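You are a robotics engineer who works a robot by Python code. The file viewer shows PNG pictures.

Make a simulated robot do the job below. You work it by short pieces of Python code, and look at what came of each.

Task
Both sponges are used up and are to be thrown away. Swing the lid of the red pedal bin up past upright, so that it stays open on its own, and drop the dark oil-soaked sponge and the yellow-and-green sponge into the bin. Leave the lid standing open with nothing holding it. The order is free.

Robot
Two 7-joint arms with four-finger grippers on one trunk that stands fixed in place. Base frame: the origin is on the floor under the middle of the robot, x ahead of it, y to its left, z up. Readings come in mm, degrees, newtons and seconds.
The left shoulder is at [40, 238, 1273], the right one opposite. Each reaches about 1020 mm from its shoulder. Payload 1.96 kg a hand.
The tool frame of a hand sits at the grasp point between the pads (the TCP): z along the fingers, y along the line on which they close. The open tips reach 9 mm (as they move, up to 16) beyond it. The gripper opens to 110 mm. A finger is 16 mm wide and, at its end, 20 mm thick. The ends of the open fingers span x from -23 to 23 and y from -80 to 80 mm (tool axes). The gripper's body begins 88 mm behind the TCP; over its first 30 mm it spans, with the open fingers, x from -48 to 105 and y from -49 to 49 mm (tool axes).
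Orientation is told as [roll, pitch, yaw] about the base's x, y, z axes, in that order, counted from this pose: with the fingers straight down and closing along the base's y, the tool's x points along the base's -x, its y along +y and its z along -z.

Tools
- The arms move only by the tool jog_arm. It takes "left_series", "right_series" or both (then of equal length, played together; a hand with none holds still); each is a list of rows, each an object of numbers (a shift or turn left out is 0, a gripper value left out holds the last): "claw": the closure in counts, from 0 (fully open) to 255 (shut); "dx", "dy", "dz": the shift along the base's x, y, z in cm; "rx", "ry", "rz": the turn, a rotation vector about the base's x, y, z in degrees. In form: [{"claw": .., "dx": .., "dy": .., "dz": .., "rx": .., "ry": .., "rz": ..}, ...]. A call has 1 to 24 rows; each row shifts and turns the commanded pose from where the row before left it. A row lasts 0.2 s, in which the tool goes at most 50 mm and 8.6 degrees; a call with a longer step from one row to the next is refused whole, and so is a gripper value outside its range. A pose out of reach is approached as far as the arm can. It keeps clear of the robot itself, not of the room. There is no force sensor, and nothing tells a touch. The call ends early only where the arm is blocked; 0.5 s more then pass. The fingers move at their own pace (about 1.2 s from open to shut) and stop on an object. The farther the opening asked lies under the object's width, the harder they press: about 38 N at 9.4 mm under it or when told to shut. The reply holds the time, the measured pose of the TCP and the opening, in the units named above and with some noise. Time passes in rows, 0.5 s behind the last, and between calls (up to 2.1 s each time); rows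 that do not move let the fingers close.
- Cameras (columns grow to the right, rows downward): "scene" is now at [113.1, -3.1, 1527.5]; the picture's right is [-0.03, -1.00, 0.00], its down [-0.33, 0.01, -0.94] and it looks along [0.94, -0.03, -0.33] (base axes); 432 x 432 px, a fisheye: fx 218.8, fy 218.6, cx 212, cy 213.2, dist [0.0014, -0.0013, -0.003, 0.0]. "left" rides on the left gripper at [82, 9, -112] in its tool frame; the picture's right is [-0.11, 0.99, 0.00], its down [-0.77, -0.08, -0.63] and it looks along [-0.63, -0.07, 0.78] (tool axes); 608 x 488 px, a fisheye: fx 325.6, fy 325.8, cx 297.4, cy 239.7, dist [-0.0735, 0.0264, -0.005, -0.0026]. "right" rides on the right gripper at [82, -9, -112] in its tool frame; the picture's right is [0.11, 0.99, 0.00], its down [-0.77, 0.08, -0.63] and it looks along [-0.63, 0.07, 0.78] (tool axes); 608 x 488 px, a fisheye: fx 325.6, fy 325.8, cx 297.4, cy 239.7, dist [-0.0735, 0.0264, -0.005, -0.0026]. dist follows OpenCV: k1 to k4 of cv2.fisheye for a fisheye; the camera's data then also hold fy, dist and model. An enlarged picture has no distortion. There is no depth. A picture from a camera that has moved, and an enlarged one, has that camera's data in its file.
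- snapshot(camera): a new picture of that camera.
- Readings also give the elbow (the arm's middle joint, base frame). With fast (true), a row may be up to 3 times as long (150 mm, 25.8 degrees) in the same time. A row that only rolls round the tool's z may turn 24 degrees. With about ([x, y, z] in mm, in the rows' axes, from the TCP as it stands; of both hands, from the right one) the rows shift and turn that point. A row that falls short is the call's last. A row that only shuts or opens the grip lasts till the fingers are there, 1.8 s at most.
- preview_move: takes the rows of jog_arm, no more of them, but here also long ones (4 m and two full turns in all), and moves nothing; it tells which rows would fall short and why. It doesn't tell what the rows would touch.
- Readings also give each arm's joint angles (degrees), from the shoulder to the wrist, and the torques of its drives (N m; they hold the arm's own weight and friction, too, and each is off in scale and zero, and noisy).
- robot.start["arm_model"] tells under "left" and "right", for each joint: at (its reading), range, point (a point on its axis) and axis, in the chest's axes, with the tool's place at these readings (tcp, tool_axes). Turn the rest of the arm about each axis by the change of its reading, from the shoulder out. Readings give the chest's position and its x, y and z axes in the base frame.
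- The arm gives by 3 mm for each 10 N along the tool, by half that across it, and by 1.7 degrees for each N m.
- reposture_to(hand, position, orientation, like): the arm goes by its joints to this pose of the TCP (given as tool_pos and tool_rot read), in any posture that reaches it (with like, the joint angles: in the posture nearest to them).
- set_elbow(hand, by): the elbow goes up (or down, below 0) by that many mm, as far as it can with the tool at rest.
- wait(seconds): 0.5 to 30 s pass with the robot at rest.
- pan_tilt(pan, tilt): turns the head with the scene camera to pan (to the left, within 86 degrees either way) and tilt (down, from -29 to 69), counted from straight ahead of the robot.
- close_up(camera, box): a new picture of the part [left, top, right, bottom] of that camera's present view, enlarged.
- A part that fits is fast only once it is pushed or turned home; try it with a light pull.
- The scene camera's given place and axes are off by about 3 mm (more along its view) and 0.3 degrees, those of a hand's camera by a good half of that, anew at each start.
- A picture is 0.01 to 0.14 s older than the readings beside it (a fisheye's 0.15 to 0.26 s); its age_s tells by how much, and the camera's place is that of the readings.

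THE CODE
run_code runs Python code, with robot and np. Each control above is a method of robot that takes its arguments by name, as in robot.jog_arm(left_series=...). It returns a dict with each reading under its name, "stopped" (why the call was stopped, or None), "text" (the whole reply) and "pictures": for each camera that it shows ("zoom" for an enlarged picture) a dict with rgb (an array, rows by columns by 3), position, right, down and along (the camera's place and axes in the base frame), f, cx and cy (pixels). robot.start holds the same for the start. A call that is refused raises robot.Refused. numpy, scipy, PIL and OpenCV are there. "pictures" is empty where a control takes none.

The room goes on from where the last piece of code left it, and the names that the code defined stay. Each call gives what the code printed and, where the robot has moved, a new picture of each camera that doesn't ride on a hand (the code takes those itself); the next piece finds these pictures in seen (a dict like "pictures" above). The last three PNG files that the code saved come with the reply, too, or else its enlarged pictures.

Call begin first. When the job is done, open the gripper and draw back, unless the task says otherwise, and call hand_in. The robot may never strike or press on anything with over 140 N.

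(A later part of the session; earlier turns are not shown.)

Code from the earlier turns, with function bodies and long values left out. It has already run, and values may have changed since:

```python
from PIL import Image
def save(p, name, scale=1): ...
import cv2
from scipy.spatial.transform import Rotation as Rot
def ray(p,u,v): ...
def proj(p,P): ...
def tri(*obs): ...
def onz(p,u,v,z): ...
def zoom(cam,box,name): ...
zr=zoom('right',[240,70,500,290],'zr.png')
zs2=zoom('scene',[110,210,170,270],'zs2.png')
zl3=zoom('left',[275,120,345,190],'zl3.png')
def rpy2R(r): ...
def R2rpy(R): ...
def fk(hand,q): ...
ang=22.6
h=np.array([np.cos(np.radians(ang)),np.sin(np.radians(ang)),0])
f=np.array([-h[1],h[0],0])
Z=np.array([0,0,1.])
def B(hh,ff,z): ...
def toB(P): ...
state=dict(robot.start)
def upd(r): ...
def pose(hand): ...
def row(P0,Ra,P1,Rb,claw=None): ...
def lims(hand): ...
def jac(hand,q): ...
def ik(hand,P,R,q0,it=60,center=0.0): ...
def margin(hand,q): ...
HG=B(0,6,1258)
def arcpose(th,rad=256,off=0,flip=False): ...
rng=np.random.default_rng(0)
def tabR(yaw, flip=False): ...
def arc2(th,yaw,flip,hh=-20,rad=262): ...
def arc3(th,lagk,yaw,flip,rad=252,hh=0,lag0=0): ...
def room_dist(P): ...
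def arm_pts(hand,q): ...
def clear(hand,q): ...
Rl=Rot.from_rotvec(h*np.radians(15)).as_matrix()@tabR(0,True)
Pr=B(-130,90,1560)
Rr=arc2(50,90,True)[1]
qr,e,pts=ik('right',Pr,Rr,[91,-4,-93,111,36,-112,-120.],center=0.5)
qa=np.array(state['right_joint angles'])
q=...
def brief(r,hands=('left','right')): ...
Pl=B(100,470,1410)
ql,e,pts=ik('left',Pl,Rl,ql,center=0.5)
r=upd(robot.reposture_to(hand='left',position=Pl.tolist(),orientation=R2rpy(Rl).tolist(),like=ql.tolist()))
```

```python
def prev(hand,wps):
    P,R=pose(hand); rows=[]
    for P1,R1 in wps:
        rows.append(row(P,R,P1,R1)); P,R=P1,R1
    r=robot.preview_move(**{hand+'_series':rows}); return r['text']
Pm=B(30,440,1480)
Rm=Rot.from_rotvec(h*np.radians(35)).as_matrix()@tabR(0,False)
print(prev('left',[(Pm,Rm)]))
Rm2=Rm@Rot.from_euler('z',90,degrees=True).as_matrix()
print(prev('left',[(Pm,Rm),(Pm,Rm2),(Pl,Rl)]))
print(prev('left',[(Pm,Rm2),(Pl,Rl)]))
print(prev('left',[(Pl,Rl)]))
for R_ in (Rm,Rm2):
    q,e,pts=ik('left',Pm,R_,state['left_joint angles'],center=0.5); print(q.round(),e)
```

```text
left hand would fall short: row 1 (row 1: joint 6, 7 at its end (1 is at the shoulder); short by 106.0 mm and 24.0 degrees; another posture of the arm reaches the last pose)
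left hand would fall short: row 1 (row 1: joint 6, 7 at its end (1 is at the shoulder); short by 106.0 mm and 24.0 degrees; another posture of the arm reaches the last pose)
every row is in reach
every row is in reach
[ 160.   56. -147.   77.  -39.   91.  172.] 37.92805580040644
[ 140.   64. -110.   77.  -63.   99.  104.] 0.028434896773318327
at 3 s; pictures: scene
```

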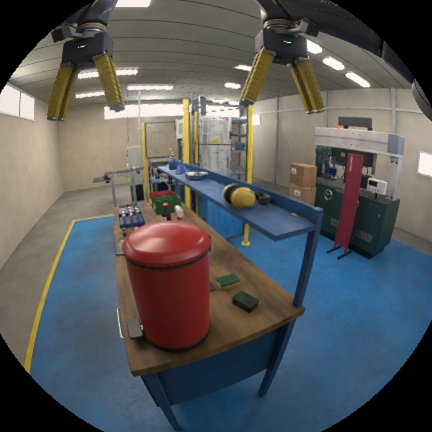

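```python
def interp(P0,Ra,wps,step=35,astep=7):
    out=[]
    for P1,R1 in wps:
        rv=Rot.from_matrix(R1@Ra.T).as_rotvec()
        n=max(1,int(np.ceil(max(np.linalg.norm(P1-P0)/step,np.degrees(np.linalg.norm(rv))/astep))))
        for i in range(1,n+1):
            out.append((P0+(P1-P0)*i/n,Rot.from_rotvec(rv*i/n).as_matrix()@Ra))
        P0,Ra=P1,R1
    return out
def go(hand,wps,step=35,astep=7,claw=None,quiet=False):
    P,R=pose(hand); seq=interp(P,R,wps,step,astep); rows=[]
    for P1,R1 in seq:
        rows.append(row(P,R,P1,R1,claw)); P,R=P1,R1
    for i in range(0,len(rows),24):
        r=upd(robot.jog_arm(**{hand+'_series':rows[i:i+24]}))
        if r['stopped'] or any('short' in k for k in r) or 'short' in r['text']:
            print('!!',r['text']); break
    if not quiet: brief(r,[hand])
    return r
r=go('left',[(Pm,Rm2),(Pl,Rl)])
try:
    r=upd(robot.reposture_to(hand='right',position=Pr.tolist(),orientation=R2rpy(Rr).tolist(),like=qr.tolist())); brief(r,['right'])
except robot.Refused as e: print('refused',e)
def snap(c,name=None):
    p=robot.snapshot(camera=c)['pictures'][c]
    if name: save(p,name)
    return p
pl=snap('left','l.png'); pr=snap('right','r.png')
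```

```text
t 8.8 stopped None
left [612.4, 467.9, 1408.8] B [ 100.2  468.8 1408.8] [75.0, 0.0, -157.7] w 109.8 q [109.2, 69.8, -86.2, 70.5, -51.1, 90.2, 2.2] elb [214.1, 641.9, 1337.9] tq [21.42, -8.83, 10.64, 2.07, 1.07, 0.09, 0.23]
t 16.0 stopped None
right [546.0, 30.7, 1559.9] B [-129.1   90.7 1559.9] [90.0, 49.9, -67.4] w 110.1 q [132.0, 26.0, -87.3, 121.7, 67.9, -87.2, -102.4] elb [343.4, -403.4, 1549.0] tq [20.43, -1.51, 14.0, -6.79, -1.91, -0.43, 0.1]
at 16 s; pictures: scene, l.png, r.png
```

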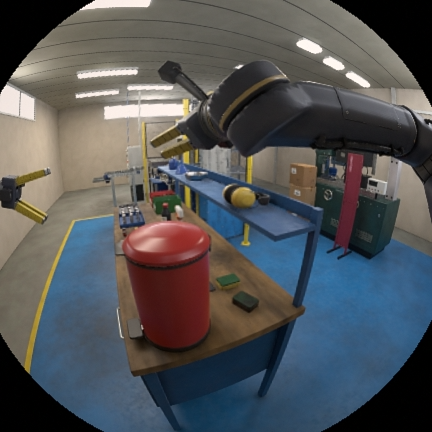

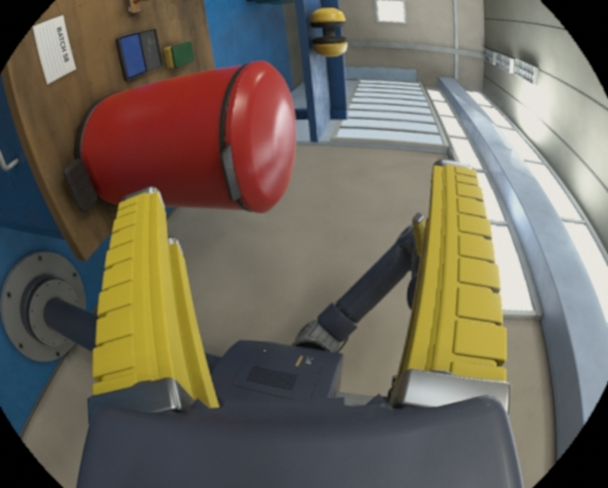

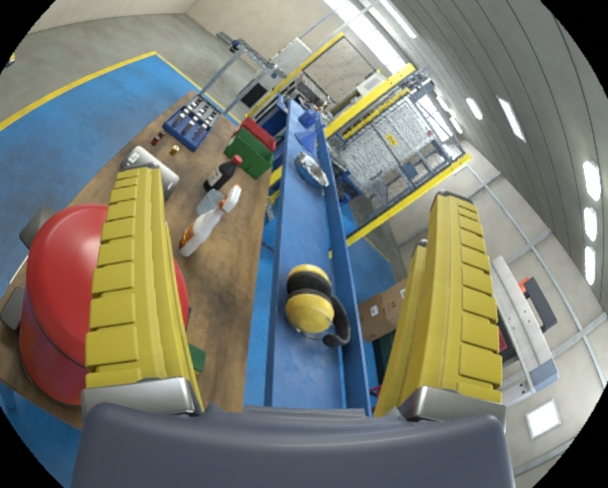

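```python
Rg=tabR(90,True)
wps=[(B(-120,270,1440),arc2(20,90,True)[1]),(B(-100,275,1340),Rg)]
print(prev('right',wps+[(B(-95,270,1258),Rg),(B(-15,268,1258),Rg)]+[arc2(t,90,True,-15,262) for t in range(10,125,10)]))
r=go('right',wps,claw=170); print(clear('right',state['right_joint angles']))
pl=snap('left','l.png'); pr=snap('right','r.png')
```

```text
every row is in reach
t 18.5 stopped None
right [505.9, 209.1, 1340.9] B [ -97.5  270.8 1340.9] [90.2, -0.1, -67.5] w 38.0 q [131.7, -8.9, -110.4, 122.0, 63.8, -109.4, -104.2] elb [371.5, -137.4, 1553.6] tq [21.0, 12.23, 11.82, -5.57, -1.36, -0.88, 0.12]
{'bench': (371, 'wrist'), 'shelf': (310, 'upper'), 'shelfback': (371, 'upper'), 'bin': (91, 'wrist')}
at 19 s; pictures: scene, l.png, r.png
```

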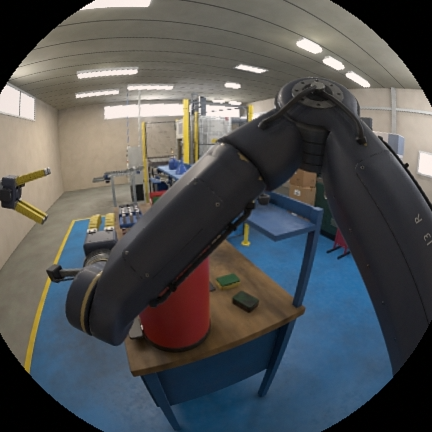

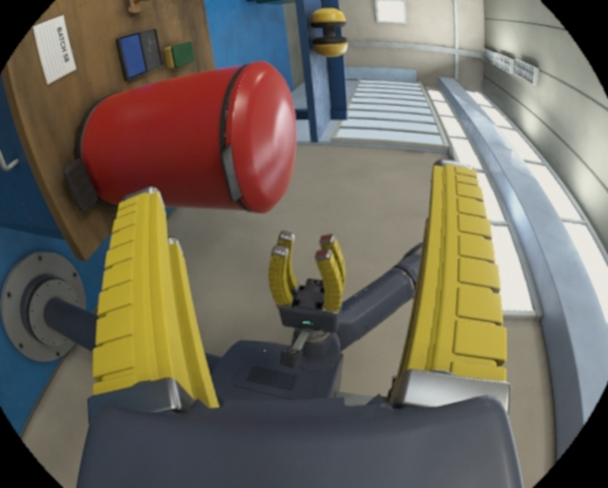

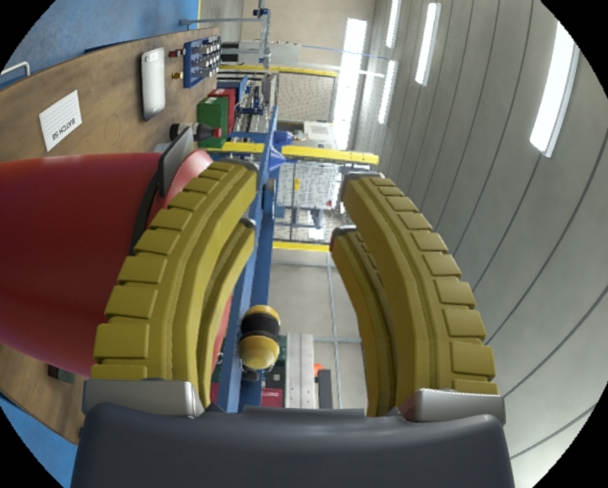

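```python
r=go('right',[(B(-85,276,1258),Rg)],step=25); print(clear('right',state['right_joint angles']))
pr=snap('right','r.png')
za=zoom('right',[220,100,380,260],'a.png')
zb=zoom('left',[185,130,305,250],'b.png')
for nm,pt in dict(near=B(-35,265,1258),far=B(35,265,1258),rootn=B(-35,241,1258),rootf=B(35,241,1258)).items(): print(nm,proj(za,pt).round(),proj(zb,pt).round())
```

```text
t 19.8 stopped None
right [509.5, 223.9, 1259.2] B [ -88.5  283.1 1259.2] [90.0, 0.1, -67.5] w 38.0 q [121.8, -14.0, -115.6, 120.3, 61.4, -118.7, -97.0] elb [403.9, -101.5, 1481.8] tq [21.97, 10.52, 12.47, -3.83, -1.35, -0.86, 0.07]
{'bench': (287, 'wrist'), 'shelf': (246, 'upper'), 'shelfback': (338, 'upper'), 'bin': (84, 'wrist')}
near [[285. 391.]] [[288. 397.]]
far [[286. 223.]] [[223. 159.]]
rootn [[272. 502.]] [[321. 351.]]
rootf [[276. 320.]] [[263. 118.]]
at 20 s; pictures: scene, r.png, a.png, b.png
```

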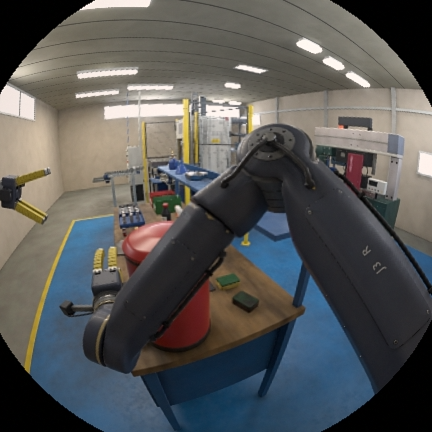

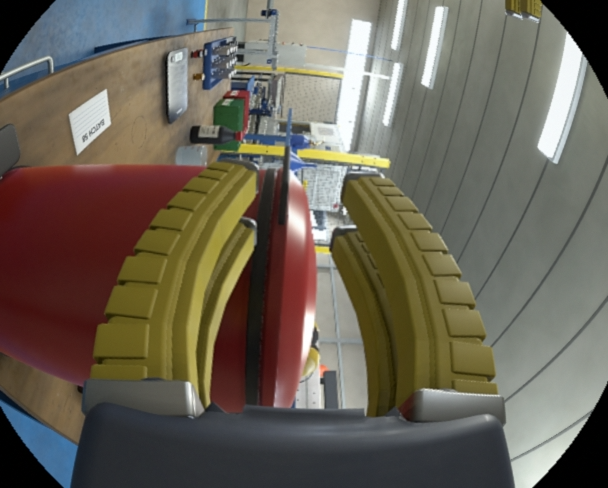

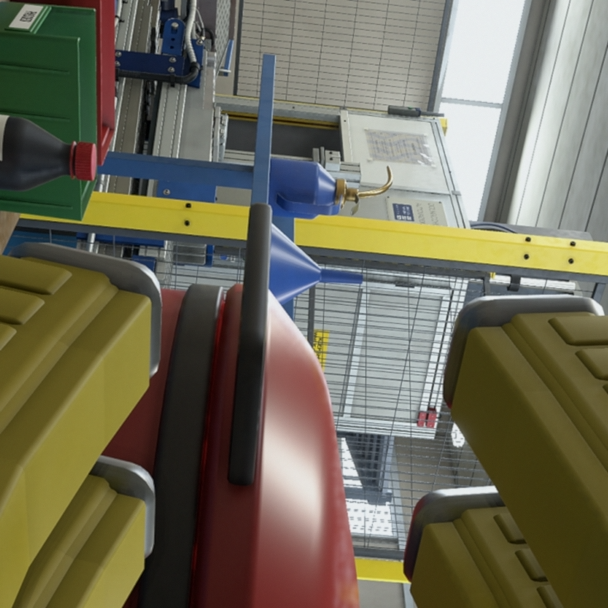

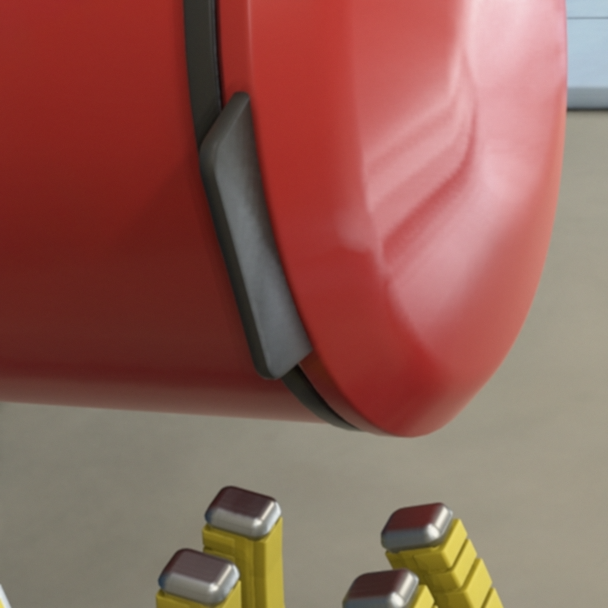

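```python
r=upd(robot.wait(seconds=1)); brief(r,['right'])
za=zoom('right',[220,100,380,260],'a.png')
print(za['position'])
for nm,o in dict(rootn=((za,253,485),(zb,312,353)),far=((za,270,206),(zb,213,146))).items():
    P,e=tri(*o); print(nm,toB(P),e)
P,e=tri((zb,312,353),(zl3,168,190),(zs2,122,304)); print(toB(P),e)
P,e=tri((zb,274,374),(zl3,293,176),(zs2,52,305)); print(toB(P),e)
P,e=tri((zb,213,150),(zl3,394,440),(zs2,52,236)); print(toB(P),e)
P,R=pose('right')
for y in (-19,19):
    print(proj(zb,P+R@np.array([-15,y*1.4,12])).round(),proj(zb,P+R@np.array([15,y*1.4,12])).round())
```

```text
t 20.8 stopped None
right [510.2, 221.9, 1258.6] B [ -88.6  280.9 1258.6] [89.9, 0.1, -67.5] w 38.0 q [121.9, -13.9, -115.6, 120.5, 61.4, -118.6, -97.0] elb [403.9, -101.5, 1481.8] tq [22.63, 10.54, 12.35, -3.38, -1.41, -0.91, 0.11]
[ 375.1  255.8 1249.1]
rootn [ -35.6  241.5 1254.9] [0.5, 0.5]
far [  37.9  264.3 1254.8] [0.7, 0.7]
[ -36.1  240.  1256.5] [1.7, 2.4, 3.7]
[ -28.2  264.6 1257.4] [1.7, 3.0, 4.0]
[  36.   263.4 1256.5] [1.6, 2.6, 3.3]
[[238. 511.]] [[194. 576.]]
[[405. 525.]] [[368. 592.]]
at 21 s; pictures: scene, a.png
```

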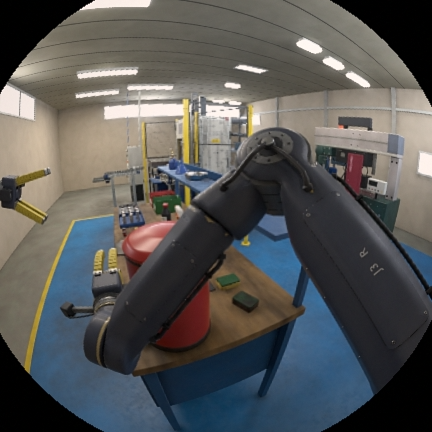

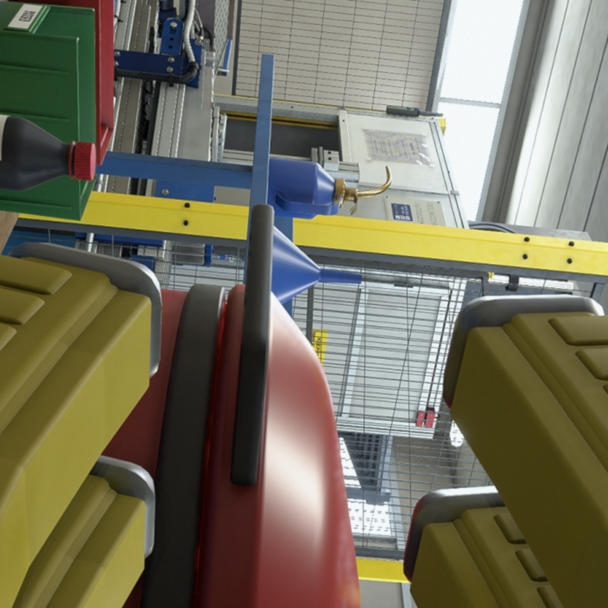

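```python
cmd={}
def sync(hand,n=3):
    Ps=[];Rs=[]
    for i in range(n):
        upd(robot.wait(seconds=0.5)); P,R=pose(hand); Ps.append(P); Rs.append(R)
    cmd[hand]=(np.mean(Ps,0),Rot.from_matrix(np.array(Rs)).mean().as_matrix())
def go(hand,wps,step=35,astep=7,claw=None,quiet=False,settle=1):
    P,R=cmd[hand]; seq=interp(P,R,wps,step,astep); rows=[]
    for P1,R1 in seq:
        rows.append(row(P,R,P1,R1,claw)); P,R=P1,R1
    rows+= [dict(dx=0)]*settle
    for i in range(0,len(rows),24):
        r=upd(robot.jog_arm(**{hand+'_series':rows[i:i+24]}))
        if r['stopped'] or 'short' in r['text']:
            print('!!',r['text']); sync(hand,2); raise RuntimeError('stopped')
    cmd[hand]=(P,R)
    if not quiet: brief(r,[hand])
    return r
def grip(hand,c):
    r=upd(robot.jog_arm(**{hand+'_series':[dict(claw=c)]})); print('width',r[hand+'_grip_width']); return r
sync('right'); sync('left',1); print(toB(cmd['right'][0]))
go('right',[(B(-60,273,1252.5),Rg),(B(-17,273,1252.5),Rg)],step=12,settle=2)
za=zoom('right',[220,100,380,300],'a.png')
zb=zoom('left',[185,130,305,250],'b.png')
```

```text
[ -88.6  280.9 1258.6]
t 24.7 stopped None
right [580.1, 240.2, 1252.3] B [ -17.1  271.  1252.3] [90.1, 0.1, -67.2] w 38.0 q [117.2, -11.7, -117.5, 109.8, 48.8, -104.6, -108.9] elb [431.4, -118.0, 1455.3] tq [25.31, 8.96, 13.39, -3.66, -1.69, -0.82, 0.14]
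at 25 s; pictures: scene, a.png, b.png
```

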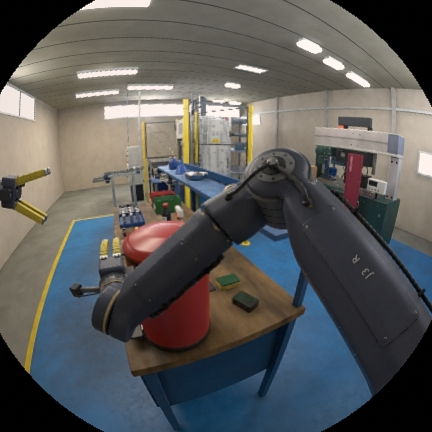

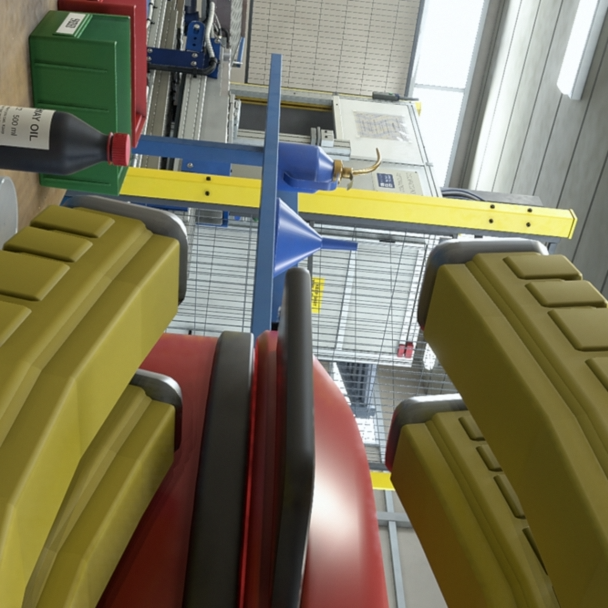

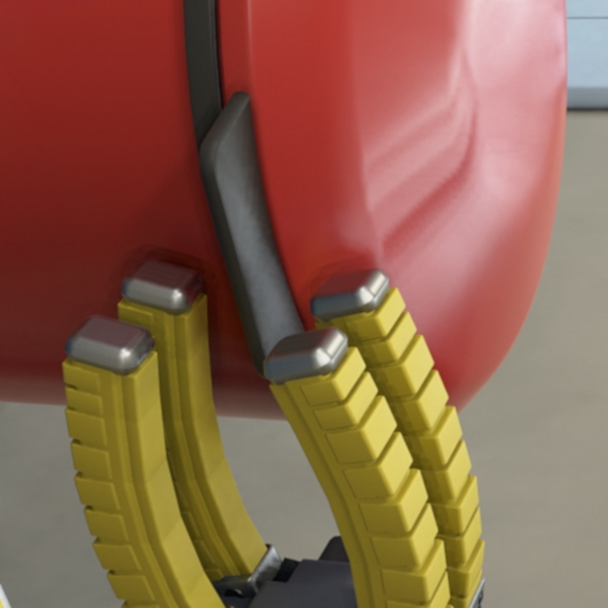

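```python
grip('right',238)
za0=zoom('right',[220,100,380,300],'a.png')
HG=B(0,4,1252)
Pg,Rg0=cmd['right']
def lidpose(th,HG=HG,d=np.zeros(3)):
    Rh=Rot.from_rotvec(h*np.radians(th)).as_matrix()
    return HG+Rh@(Pg+d-HG), Rh@Rg0
go('right',[lidpose(t) for t in (2,4,6,9,12)],settle=2)
za1=zoom('right',[220,100,380,300],'b.png')
zb=zoom('left',[185,50,385,250],'c.png')
```

```text
width 9.1
t 27.2 stopped None
right [583.1, 234.4, 1307.5] B [ -16.5  264.5 1307.5] [89.7, 11.9, -67.3] w 9.1 q [119.1, -7.4, -111.0, 110.1, 50.2, -101.0, -105.7] elb [427.3, -149.0, 1475.0] tq [25.3, 7.94, 14.05, -5.07, -1.81, -1.04, 0.1]
at 27 s; pictures: scene, a.png, b.png, c.png
```

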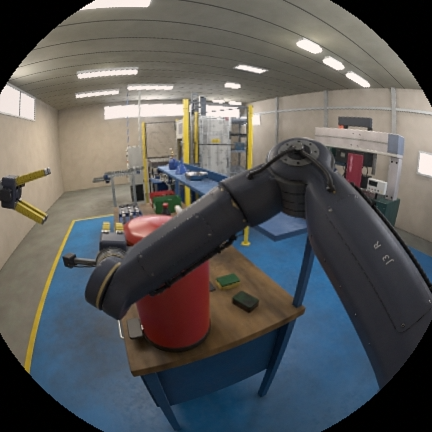

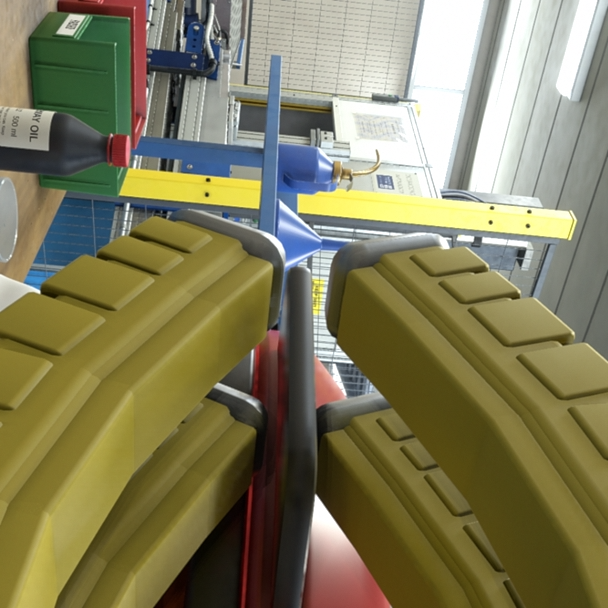

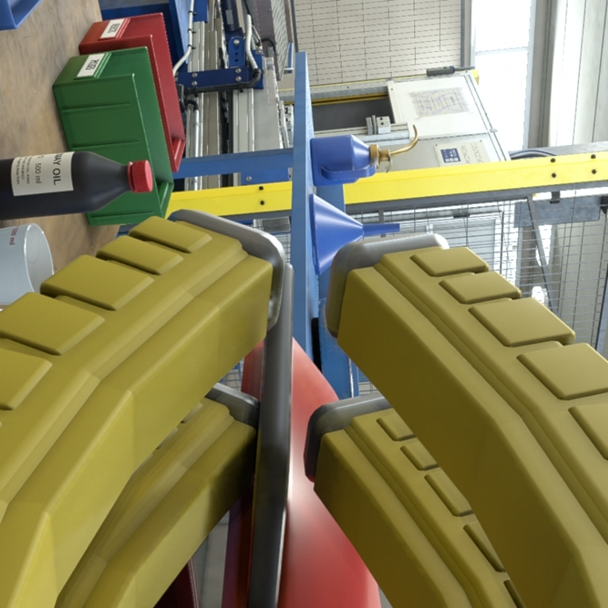

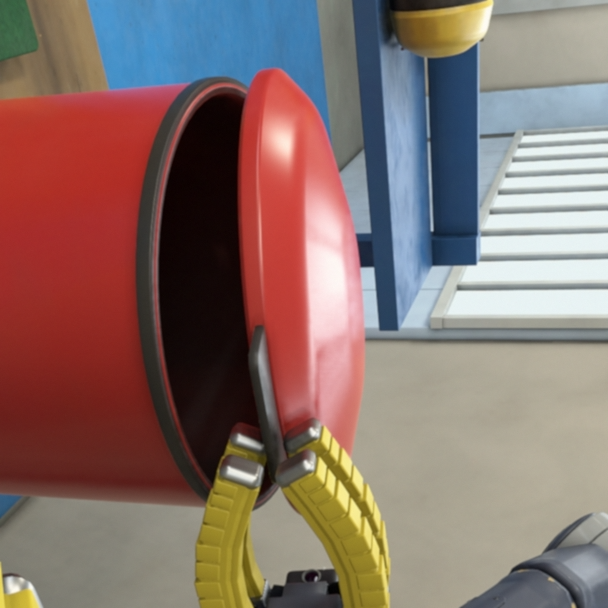

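```python
go('right',[lidpose(t) for t in range(15,41,5)],settle=2)
za2=zoom('right',[220,100,380,300],'b.png')
pl=snap('left','c.png')
```

```text
t 29.1 stopped None
right [607.0, 184.2, 1424.3] B [ -13.8  208.9 1424.3] [89.8, 40.2, -67.5] w 9.1 q [120.8, 4.6, -98.2, 110.0, 52.0, -92.2, -97.4] elb [422.6, -241.6, 1494.9] tq [25.77, 4.65, 15.45, -5.85, -1.74, -0.85, 0.06]
at 29 s; pictures: scene, b.png, c.png
```

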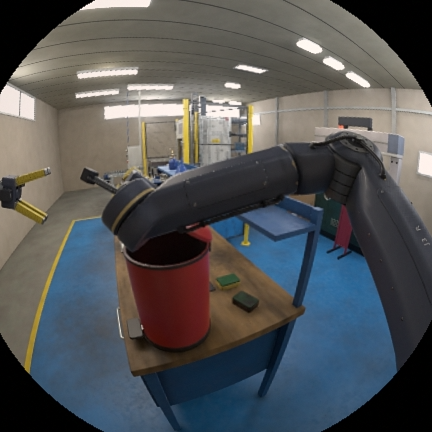

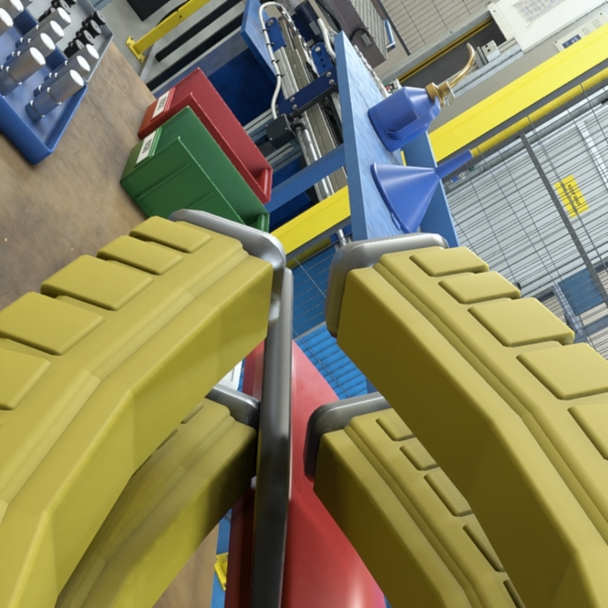

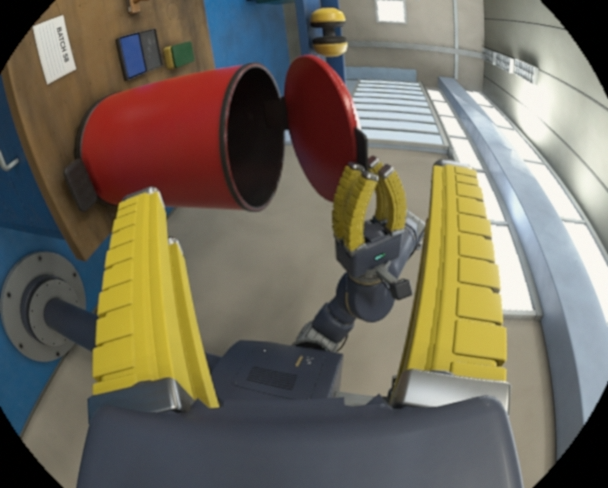

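```python
go('right',[lidpose(t) for t in range(45,71,5)],settle=2)
za3=zoom('right',[220,100,380,300],'a.png')
go('right',[lidpose(t) for t in (74,78,82,85,88)],settle=2)
za4=zoom('right',[220,100,380,300],'b.png')
pl=snap('left','c.png')
```

```text
t 31.2 stopped None
right [648.5, 75.7, 1504.4] B [ -17.1   92.8 1504.4] [90.9, 70.1, -66.5] w 9.1 q [118.1, 19.6, -87.5, 109.7, 52.5, -81.0, -88.7] elb [416.8, -355.5, 1477.2] tq [26.05, -0.38, 16.02, -5.32, -1.85, -0.4, 0.1]
t 32.8 stopped None
right [680.3, 0.0, 1518.6] B [ -16.9   10.7 1518.6] [90.7, 88.2, -66.4] w 9.1 q [114.0, 28.2, -82.2, 108.9, 52.6, -73.4, -83.2] elb [408.6, -418.6, 1445.8] tq [28.01, -4.35, 16.8, -4.29, -1.78, -0.22, 0.12]
at 33 s; pictures: scene, a.png, b.png, c.png
```

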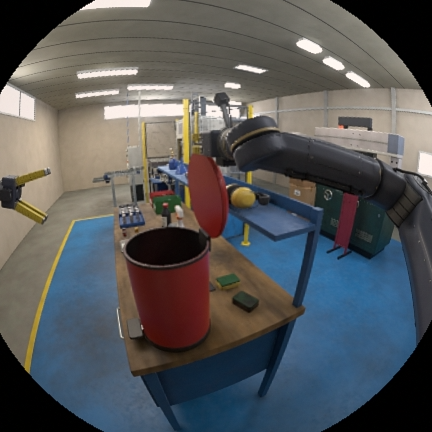

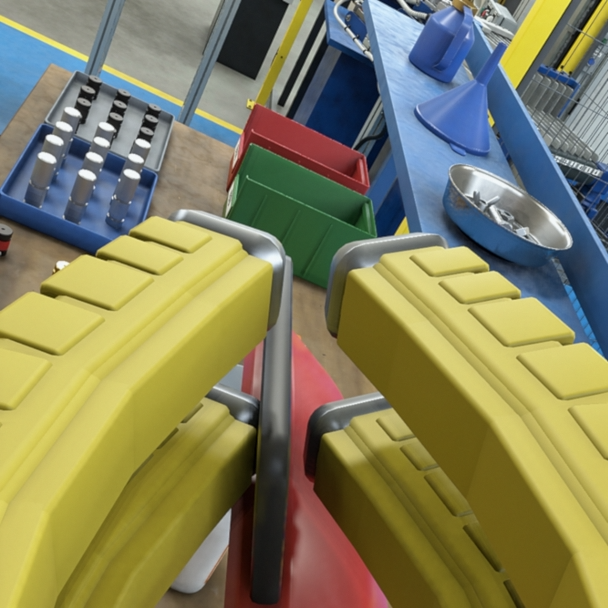

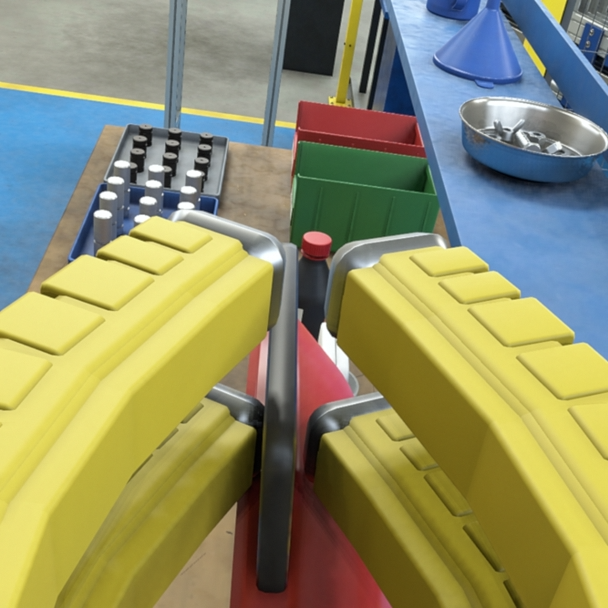

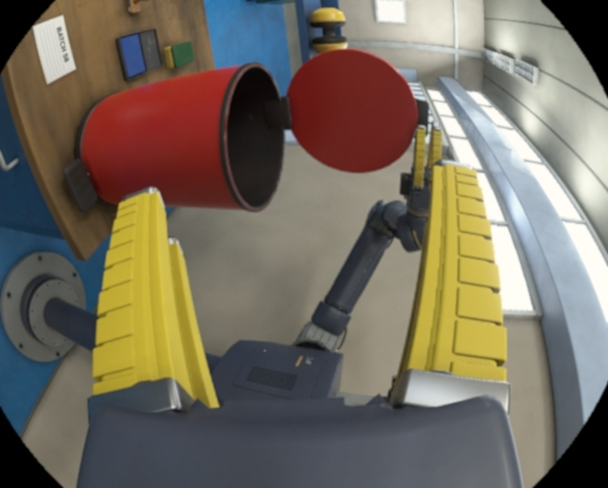

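```python
dd=f*2.5
go('right',[lidpose(t,d=dd) for t in (89,91,93)],settle=2)
za3=zoom('right',[220,100,380,300],'a.png')
grip('right',185)
upd(robot.wait(seconds=1))
za4=zoom('right',[220,100,380,300],'b.png')
```

```text
t 33.9 stopped None
right [688.4, -21.9, 1521.8] B [ -17.8  -12.6 1521.8] [-96.5, 87.0, 106.4] w 9.1 q [112.7, 30.7, -80.7, 108.5, 52.4, -71.0, -81.9] elb [403.8, -436.0, 1428.0] tq [27.91, -4.6, 16.92, -3.56, -1.66, -0.2, 0.11]
width 31.3
at 36 s; pictures: scene, a.png, b.png
```

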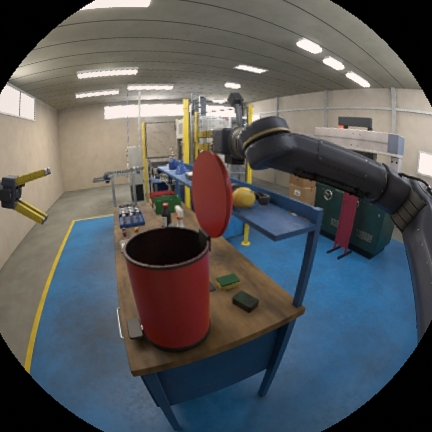

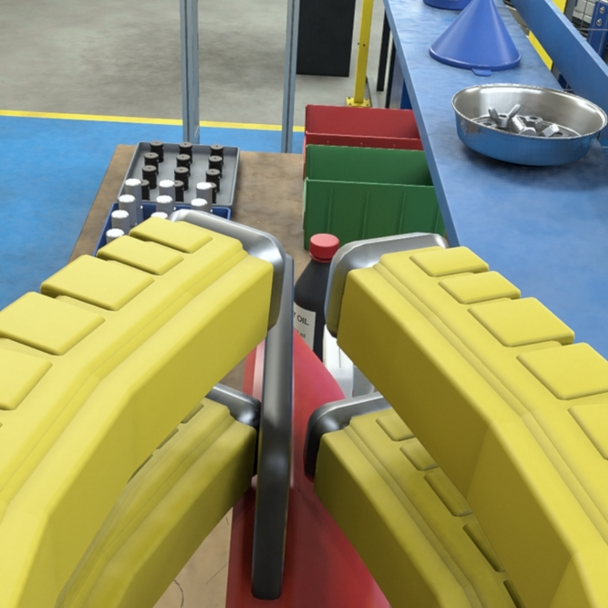

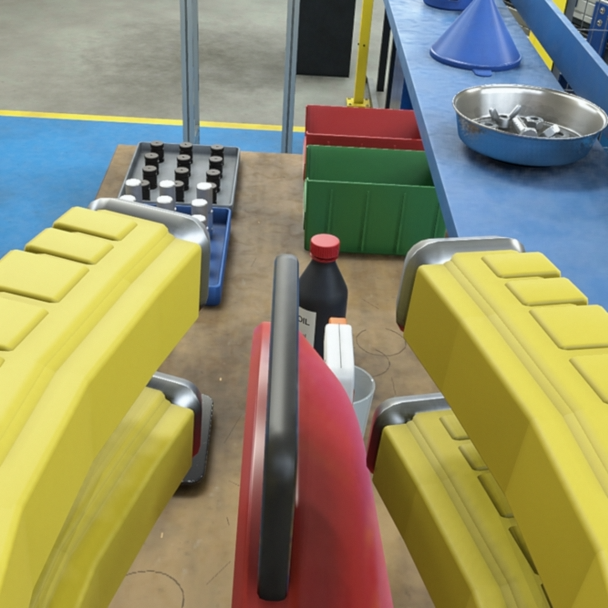

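```python
upd(robot.wait(seconds=3))
za4=zoom('right',[220,100,380,300],'b.png')
zs5=zoom('scene',[150,130,270,270],'c.png')
zl5=zoom('left',[240,70,340,170],'a.png')
```

```text
at 39 s; pictures: scene, b.png, c.png, a.png
```

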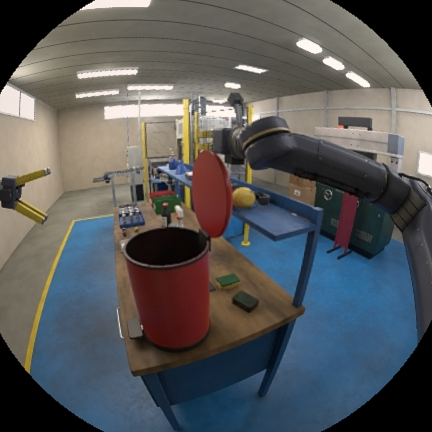

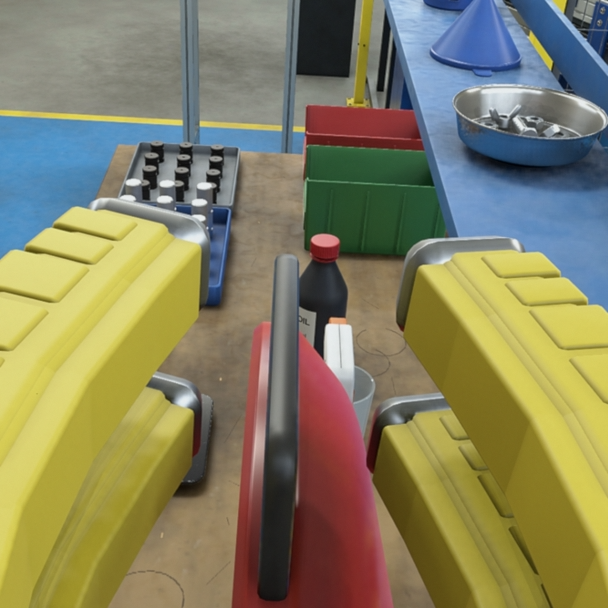

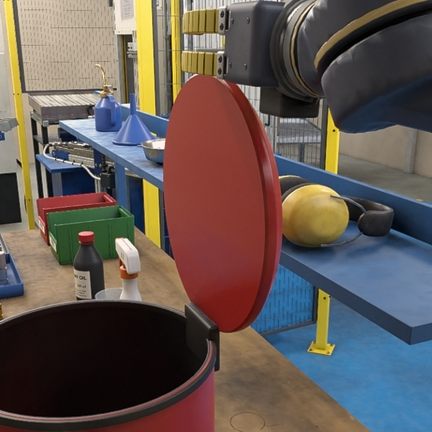

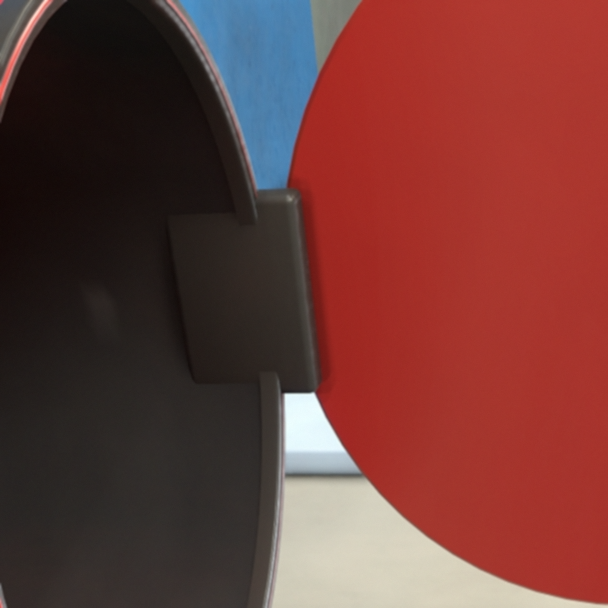

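```python
def gray(p): return cv2.cvtColor(np.asarray(p['rgb']).astype(np.uint8),cv2.COLOR_RGB2GRAY).astype(np.float32)
BOX=[205,50,285,130]
ref=robot.close_up(camera='left',box=BOX)['pictures']['zoom']
def binshift():
    p=robot.close_up(camera='left',box=BOX)['pictures']['zoom']
    a=gray(ref); b=gray(p); t=a[90:330,60:330]
    m=cv2.matchTemplate(b[50:370,20:370],t,cv2.TM_CCOEFF_NORMED); _,mx,_,loc=cv2.minMaxLoc(m)
    return loc[0]-40,loc[1]-40,round(mx,3)
save(ref,'ref.png')
ims=[]
for t in (96,98,100):
    go('right',[lidpose(t-1,d=dd),lidpose(t,d=dd)],settle=2,quiet=True)
    s=binshift(); print(t,s)
    p=robot.close_up(camera='right',box=[220,100,380,300])['pictures']['zoom']; ims.append(np.asarray(p['rgb'])[200:,150:450])
    if abs(s[0])+abs(s[1])>5: break
Image.fromarray(np.hstack(ims).astype(np.uint8)).save('b.png')
```

```text
96 (0, 0, 0.999)
98 (0, -1, 0.991)
100 (1, -1, 0.992)
at 41 s; pictures: scene, ref.png, b.png
```

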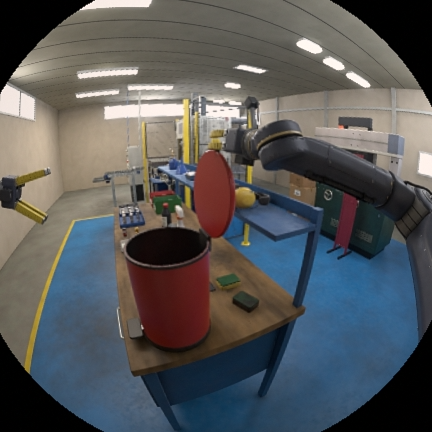

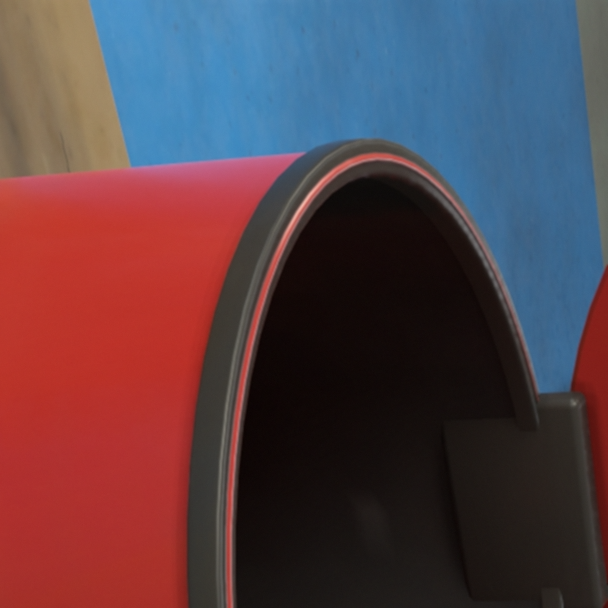

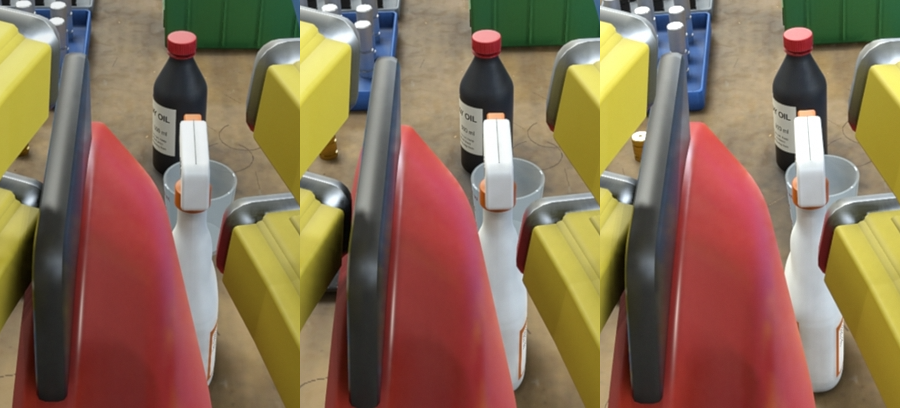

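```python
ims=[]
for t in (102,104,106,108):
    go('right',[lidpose(t-1,d=dd),lidpose(t,d=dd)],settle=2,quiet=True)
    s=binshift(); print(t,s,state['right_joint torques'])
    p=robot.close_up(camera='right',box=[220,100,380,300])['pictures']['zoom']; ims.append(np.asarray(p['rgb'])[200:,150:450])
    if abs(s[0])+abs(s[1])>4: break
Image.fromarray(np.hstack(ims).astype(np.uint8)).save('b.png')
```

```text
102 (20, -9, 0.987) [25.54, 0.08, 15.95, -5.39, -1.84, -0.79, 0.03]
at 42 s; pictures: scene, b.png
```

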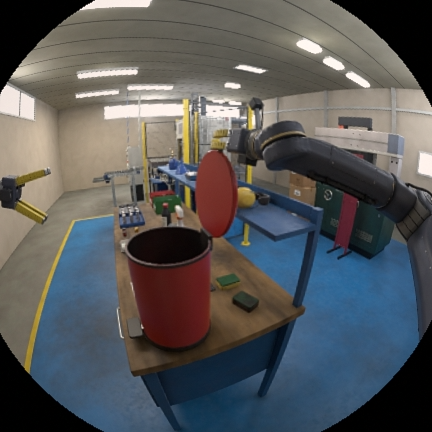

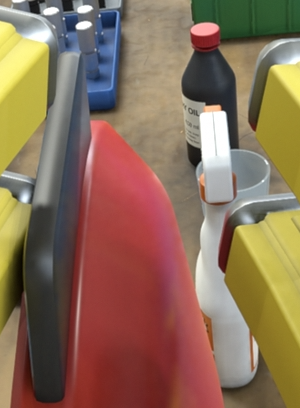

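```python
go('right',[lidpose(t,d=dd) for t in (101.5,101,100.5,100,99.5,99,98.5,98,97,96)],settle=2)
print(binshift())
upd(robot.wait(seconds=1))
print(binshift())
za4=zoom('right',[220,100,380,300],'b.png')
```

```text
t 44.7 stopped None
right [694.7, -34.4, 1523.2] B [ -16.8  -26.6 1523.2] [-93.0, 83.6, 109.7] w 31.2 q [111.7, 31.7, -79.7, 108.0, 52.2, -69.6, -80.7] elb [404.7, -441.7, 1421.2] tq [27.12, -3.88, 17.3, -4.02, -1.54, -0.09, 0.01]
(3, 5, 0.991)
(3, 5, 0.993)
at 46 s; pictures: scene, b.png
```

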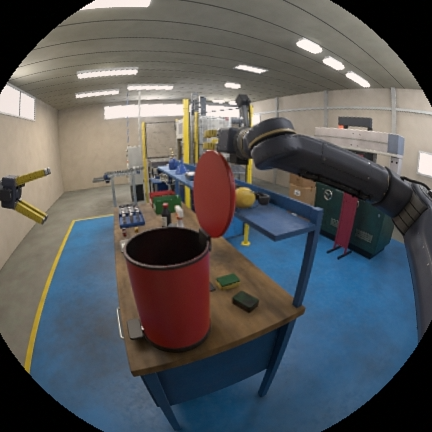

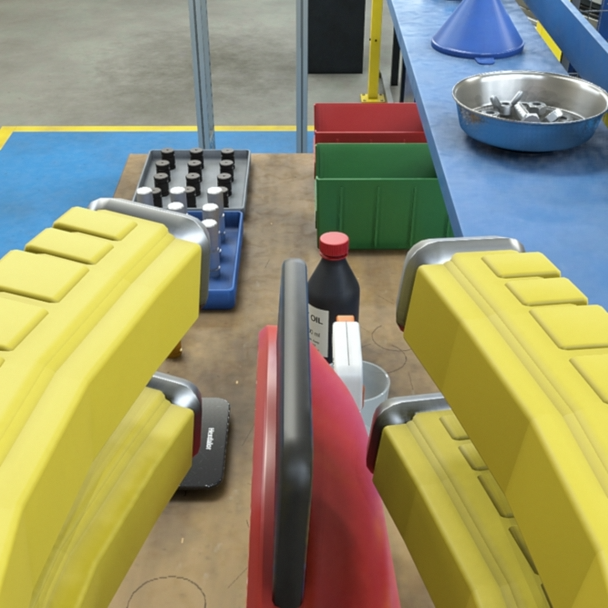

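```python
P,R=cmd['right']
go('right',[(P+np.array([0,0,20])-h*10,R),(P+np.array([0,0,45])-h*60,R)],step=12)
grip('right',0)
print(binshift())
zs5=zoom('scene',[110,130,290,360],'c.png')
```

```text
t 47.6 stopped None
right [641.2, -56.0, 1567.7] B [ -74.5  -26.  1567.7] [-92.8, 83.8, 109.8] w 31.2 q [118.1, 35.2, -78.2, 112.9, 61.4, -74.1, -80.0] elb [371.7, -465.4, 1459.2] tq [24.92, -6.07, 15.42, -5.72, -1.63, -0.09, 0.13]
width 109.3
(2, 6, 0.992)
at 49 s; pictures: scene, c.png
```

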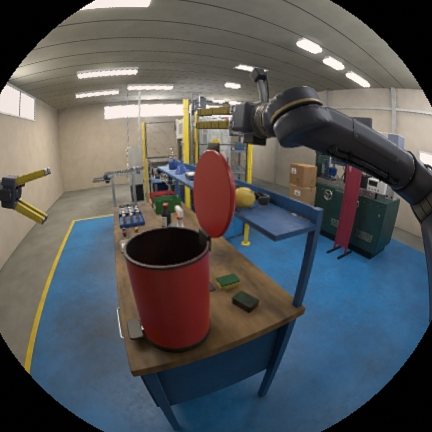

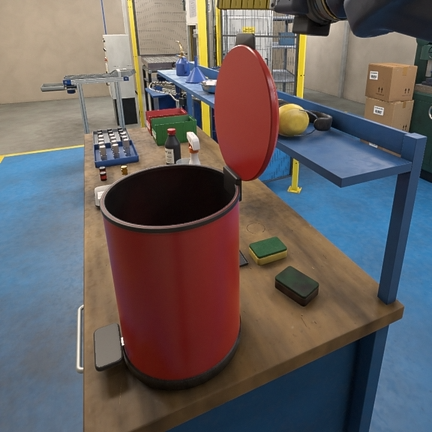

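```python
def gR(head,t,flip=True):
    d=np.array([np.cos(np.radians(head)),np.sin(np.radians(head)),0]); t=np.radians(t)
    z=d*np.sin(t)-Z*np.cos(t); x=d*np.cos(t)+Z*np.sin(t)
    if not flip: x=-x
    return np.c_[x,np.cross(z,x),z]
def sols(hand,P,R,n=60):
    out=[]
    for t in range(n):
        lo,hi=lims(hand); q=rng.uniform(lo,hi)
        q,e,pts=ik(hand,P,R,q,center=0.0)
        if e<1 and margin(hand,q)>5: out.append((q.round(),pts[3].round()))
    out.sort(key=lambda x:x[1][2]); return out
for nm,P,R in (('dark',np.array([755,-155,946.]),gR(43,28)),('yg',np.array([889,-99.6,950.]),gR(22,35)),('pre',B(-220,-170,1020),gR(30,35)),('drop',B(0,135,1285),gR(30,45))):
    print(nm)
    S=[s for s in sols('right',P,R) if s[0][5]<0]
    for q,e in S[::max(1,len(S)//7)]: print('  ',q.tolist(),e.tolist(),clear('right',q))
print('ink',[toB(onz(zr,u,v,927)) for u,v in ((137,362),(148,416),(180,356),(188,410))])
zsh=zoom('scene',[255,195,335,275],'a.png')
```

```text
dark
   [49.0, 16.0, -27.0, 80.0, 79.0, -111.0, -160.0] [382.0, -347.0, 1012.0] {'bench': (81, 'wrist'), 'shelf': (53, 'fore'), 'shelfback': (65, 'fore'), 'bin': (119, 'cam')}
   [57.0, 26.0, -49.0, 80.0, 86.0, -94.0, -157.0] [395.0, -411.0, 1070.0] {'bench': (76, 'wrist'), 'shelf': (58, 'fore'), 'shelfback': (58, 'fore'), 'bin': (118, 'cam')}
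   [58.0, 27.0, -51.0, 80.0, 87.0, -92.0, -157.0] [396.0, -415.0, 1075.0] {'bench': (77, 'wrist'), 'shelf': (57, 'fore'), 'shelfback': (55, 'fore'), 'bin': (121, 'cam')}
   [70.0, 32.0, -74.0, 80.0, 93.0, -75.0, -157.0] [410.0, -447.0, 1146.0] {'bench': (79, 'wrist'), 'shelf': (55, 'fore'), 'shelfback': (53, 'fore'), 'bin': (116, 'cam')}
   [98.0, 28.0, -126.0, 80.0, 112.0, -37.0, -166.0] [443.0, -421.0, 1311.0] {'bench': (75, 'wrist'), 'shelf': (29, 'fore'), 'shelfback': (49, 'fore'), 'bin': (122, 'cam')}
yg
   [61.0, 3.0, -28.0, 48.0, 52.0, -82.0, -160.0] [441.0, -245.0, 1083.0] {'bench': (74, 'wrist'), 'shelf': (66, 'fore'), 'shelfback': (112, 'fore'), 'bin': (105, 'fore')}
   [66.0, 9.0, -49.0, 48.0, 65.0, -74.0, -154.0] [451.0, -283.0, 1111.0] {'bench': (77, 'wrist'), 'shelf': (64, 'fore'), 'shelfback': (100, 'fore'), 'bin': (106, 'fore')}
   [81.0, 14.0, -95.0, 48.0, 92.0, -53.0, -148.0] [472.0, -313.0, 1203.0] {'bench': (70, 'wrist'), 'shelf': (41, 'fore'), 'shelfback': (85, 'fore'), 'bin': (106, 'fore')}
   [88.0, 12.0, -116.0, 48.0, 107.0, -42.0, -151.0] [478.0, -301.0, 1247.0] {'bench': (66, 'wrist'), 'shelf': (20, 'fore'), 'shelfback': (89, 'fore'), 'bin': (106, 'fore')}
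   [89.0, 12.0, -118.0, 48.0, 108.0, -41.0, -151.0] [479.0, -299.0, 1250.0] {'bench': (71, 'wrist'), 'shelf': (15, 'fore'), 'shelfback': (86, 'fore'), 'bin': (110, 'fore')}
   [90.0, 11.0, -122.0, 48.0, 112.0, -38.0, -153.0] [480.0, -295.0, 1259.0] {'bench': (68, 'wrist'), 'shelf': (13, 'fore'), 'shelfback': (90, 'fore'), 'bin': (106, 'fore')}
   [90.0, 11.0, -122.0, 48.0, 112.0, -38.0, -152.0] [480.0, -295.0, 1259.0] {'bench': (68, 'wrist'), 'shelf': (13, 'fore'), 'shelfback': (90, 'fore'), 'bin': (106, 'fore')}
pre
   [29.0, 20.0, -3.0, 127.0, 105.0, -153.0, -116.0] [269.0, -387.0, 923.0] {'bench': (188, 'wrist'), 'shelf': (86, 'cam'), 'shelfback': (130, 'cam'), 'bin': (211, 'cam')}
   [29.0, 21.0, -4.0, 127.0, 104.0, -151.0, -117.0] [268.0, -393.0, 925.0] {'bench': (187, 'wrist'), 'shelf': (87, 'cam'), 'shelfback': (131, 'cam'), 'bin': (209, 'cam')}
   [29.0, 21.0, -5.0, 127.0, 104.0, -150.0, -117.0] [267.0, -397.0, 926.0] {'bench': (184, 'wrist'), 'shelf': (88, 'cam'), 'shelfback': (137, 'cam'), 'bin': (202, 'cam')}
   [32.0, 37.0, -19.0, 127.0, 94.0, -124.0, -122.0] [260.0, -494.0, 984.0] {'bench': (183, 'wrist'), 'shelf': (94, 'cam'), 'shelfback': (132, 'cam'), 'bin': (210, 'cam')}
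   [49.0, 54.0, -48.0, 127.0, 85.0, -93.0, -122.0] [264.0, -584.0, 1107.0] {'bench': (185, 'wrist'), 'shelf': (88, 'cam'), 'shelfback': (135, 'cam'), 'bin': (205, 'cam')}
   [86.0, 61.0, -97.0, 127.0, 76.0, -66.0, -117.0] [283.0, -610.0, 1252.0] {'bench': (183, 'wrist'), 'shelf': (94, 'cam'), 'shelfback': (133, 'cam'), 'bin': (209, 'cam')}
   [113.0, 54.0, -132.0, 127.0, 66.0, -47.0, -108.0] [305.0, -584.0, 1359.0] {'bench': (185, 'wrist'), 'shelf': (89, 'cam'), 'shelfback': (134, 'cam'), 'bin': (206, 'cam')}
   [-58.0, 132.0, 34.0, 127.0, 56.0, -37.0, -99.0] [318.0, -555.0, 1412.0] {'bench': (186, 'wrist'), 'shelf': (90, 'cam'), 'shelfback': (132, 'cam'), 'bin': (209, 'cam')}
drop
   [92.0, 8.0, -66.0, 98.0, 92.0, -107.0, -93.0] [481.0, -272.0, 1303.0] {'bench': (345, 'upper'), 'shelf': (93, 'fore'), 'shelfback': (159, 'upper'), 'bin': (11, 'wrist')}
   [109.0, 12.0, -88.0, 98.0, 94.0, -82.0, -94.0] [456.0, -299.0, 1415.0] {'bench': (396, 'wrist'), 'shelf': (154, 'fore'), 'shelfback': (186, 'upper'), 'bin': (16, 'wrist')}
ink [array([127., -93., 927.]), array([231.6, -92.4, 927. ]), array([129.5, -25.9, 927. ]), array([232.4, -25.3, 927. ])]
at 49 s; pictures: a.png
```

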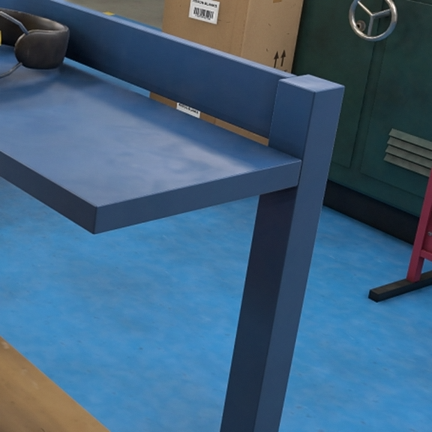

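```python
o,d=ray(zsh,97,207); t=(631.8-o[0])/d[0]; print(o+d*t); o,d=ray(zsh,94,234); t=(631.8-o[0])/d[0]; print(o+d*t)
wps=[(B(-200,-50,1560),gR(ang,80)),(B(-230,-120,1400),gR(ang,65)),(B(-230,-150,1200),gR(26,50))]
print(prev('right',wps+[(B(-210,-170,1060),gR(30,35))]))
go('right',wps); print(clear('right',state['right_joint angles']))
```

```text
[ 631.8        -193.9803941  1280.16848126]
[ 631.8        -193.93319979 1262.1171805 ]
every row is in reach
t 52.7 stopped None
right [545.6, -229.1, 1199.8] B [-229.3 -149.  1199.8] [-0.6, 50.4, -154.6] w 109.3 q [103.5, 64.7, -92.4, 136.7, 80.4, -69.9, -103.8] elb [253.9, -623.1, 1326.9] tq [17.8, -8.28, 15.47, -2.11, -1.15, 0.06, 0.15]
{'bench': (337, 'wrist'), 'shelf': (100, 'cam'), 'shelfback': (169, 'cam'), 'bin': (229, 'cam')}
at 53 s; pictures: scene
```

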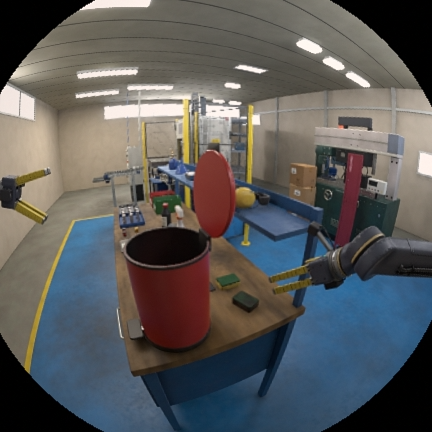

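```python
go('right',[(B(-200,-170,1050),gR(32,42))])
r=upd(robot.set_elbow(hand='right',by=-170)); brief(r,['right']); print(clear('right',state['right_joint angles']))
sync('right',2)
go('right',[(B(-110,-180,1010),gR(38,38))],step=25,settle=2); print(clear('right',state['right_joint angles']))
pr1=snap('right','r.png')
```

```text
t 54.1 stopped None
right [583.3, -238.9, 1047.9] B [-198.2 -172.6 1047.9] [0.0, 42.2, -148.2] w 109.6 q [88.0, 61.8, -97.2, 126.0, 70.9, -58.0, -119.5] elb [278.1, -612.4, 1257.5] tq [21.09, -0.72, 17.16, 0.27, -0.9, 0.12, 0.11]
t 56.2 stopped None
right [583.8, -238.8, 1048.8] B [-197.7 -172.7 1048.8] [-0.2, 42.0, -148.3] w 109.6 q [47.4, 53.9, -43.6, 125.9, 82.2, -87.1, -127.7] elb [261.9, -584.0, 1101.4] tq [20.86, 11.05, 15.25, 2.65, -0.67, 0.26, 0.1]
{'bench': (195, 'wrist'), 'shelf': (66, 'cam'), 'shelfback': (124, 'cam'), 'bin': (211, 'cam')}
t 58.6 stopped None
right [667.5, -211.6, 1009.3] B [-110.  -179.7 1009.3] [-0.1, 38.0, -141.9] w 109.2 q [51.9, 43.3, -46.8, 106.8, 85.7, -86.9, -144.0] elb [320.4, -523.5, 1081.4] tq [25.65, 8.0, 15.96, 3.24, -0.28, 0.34, 0.11]
{'bench': (132, 'wrist'), 'shelf': (69, 'fore'), 'shelfback': (70, 'wrist'), 'bin': (170, 'cam')}
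at 59 s; pictures: scene, r.png
```

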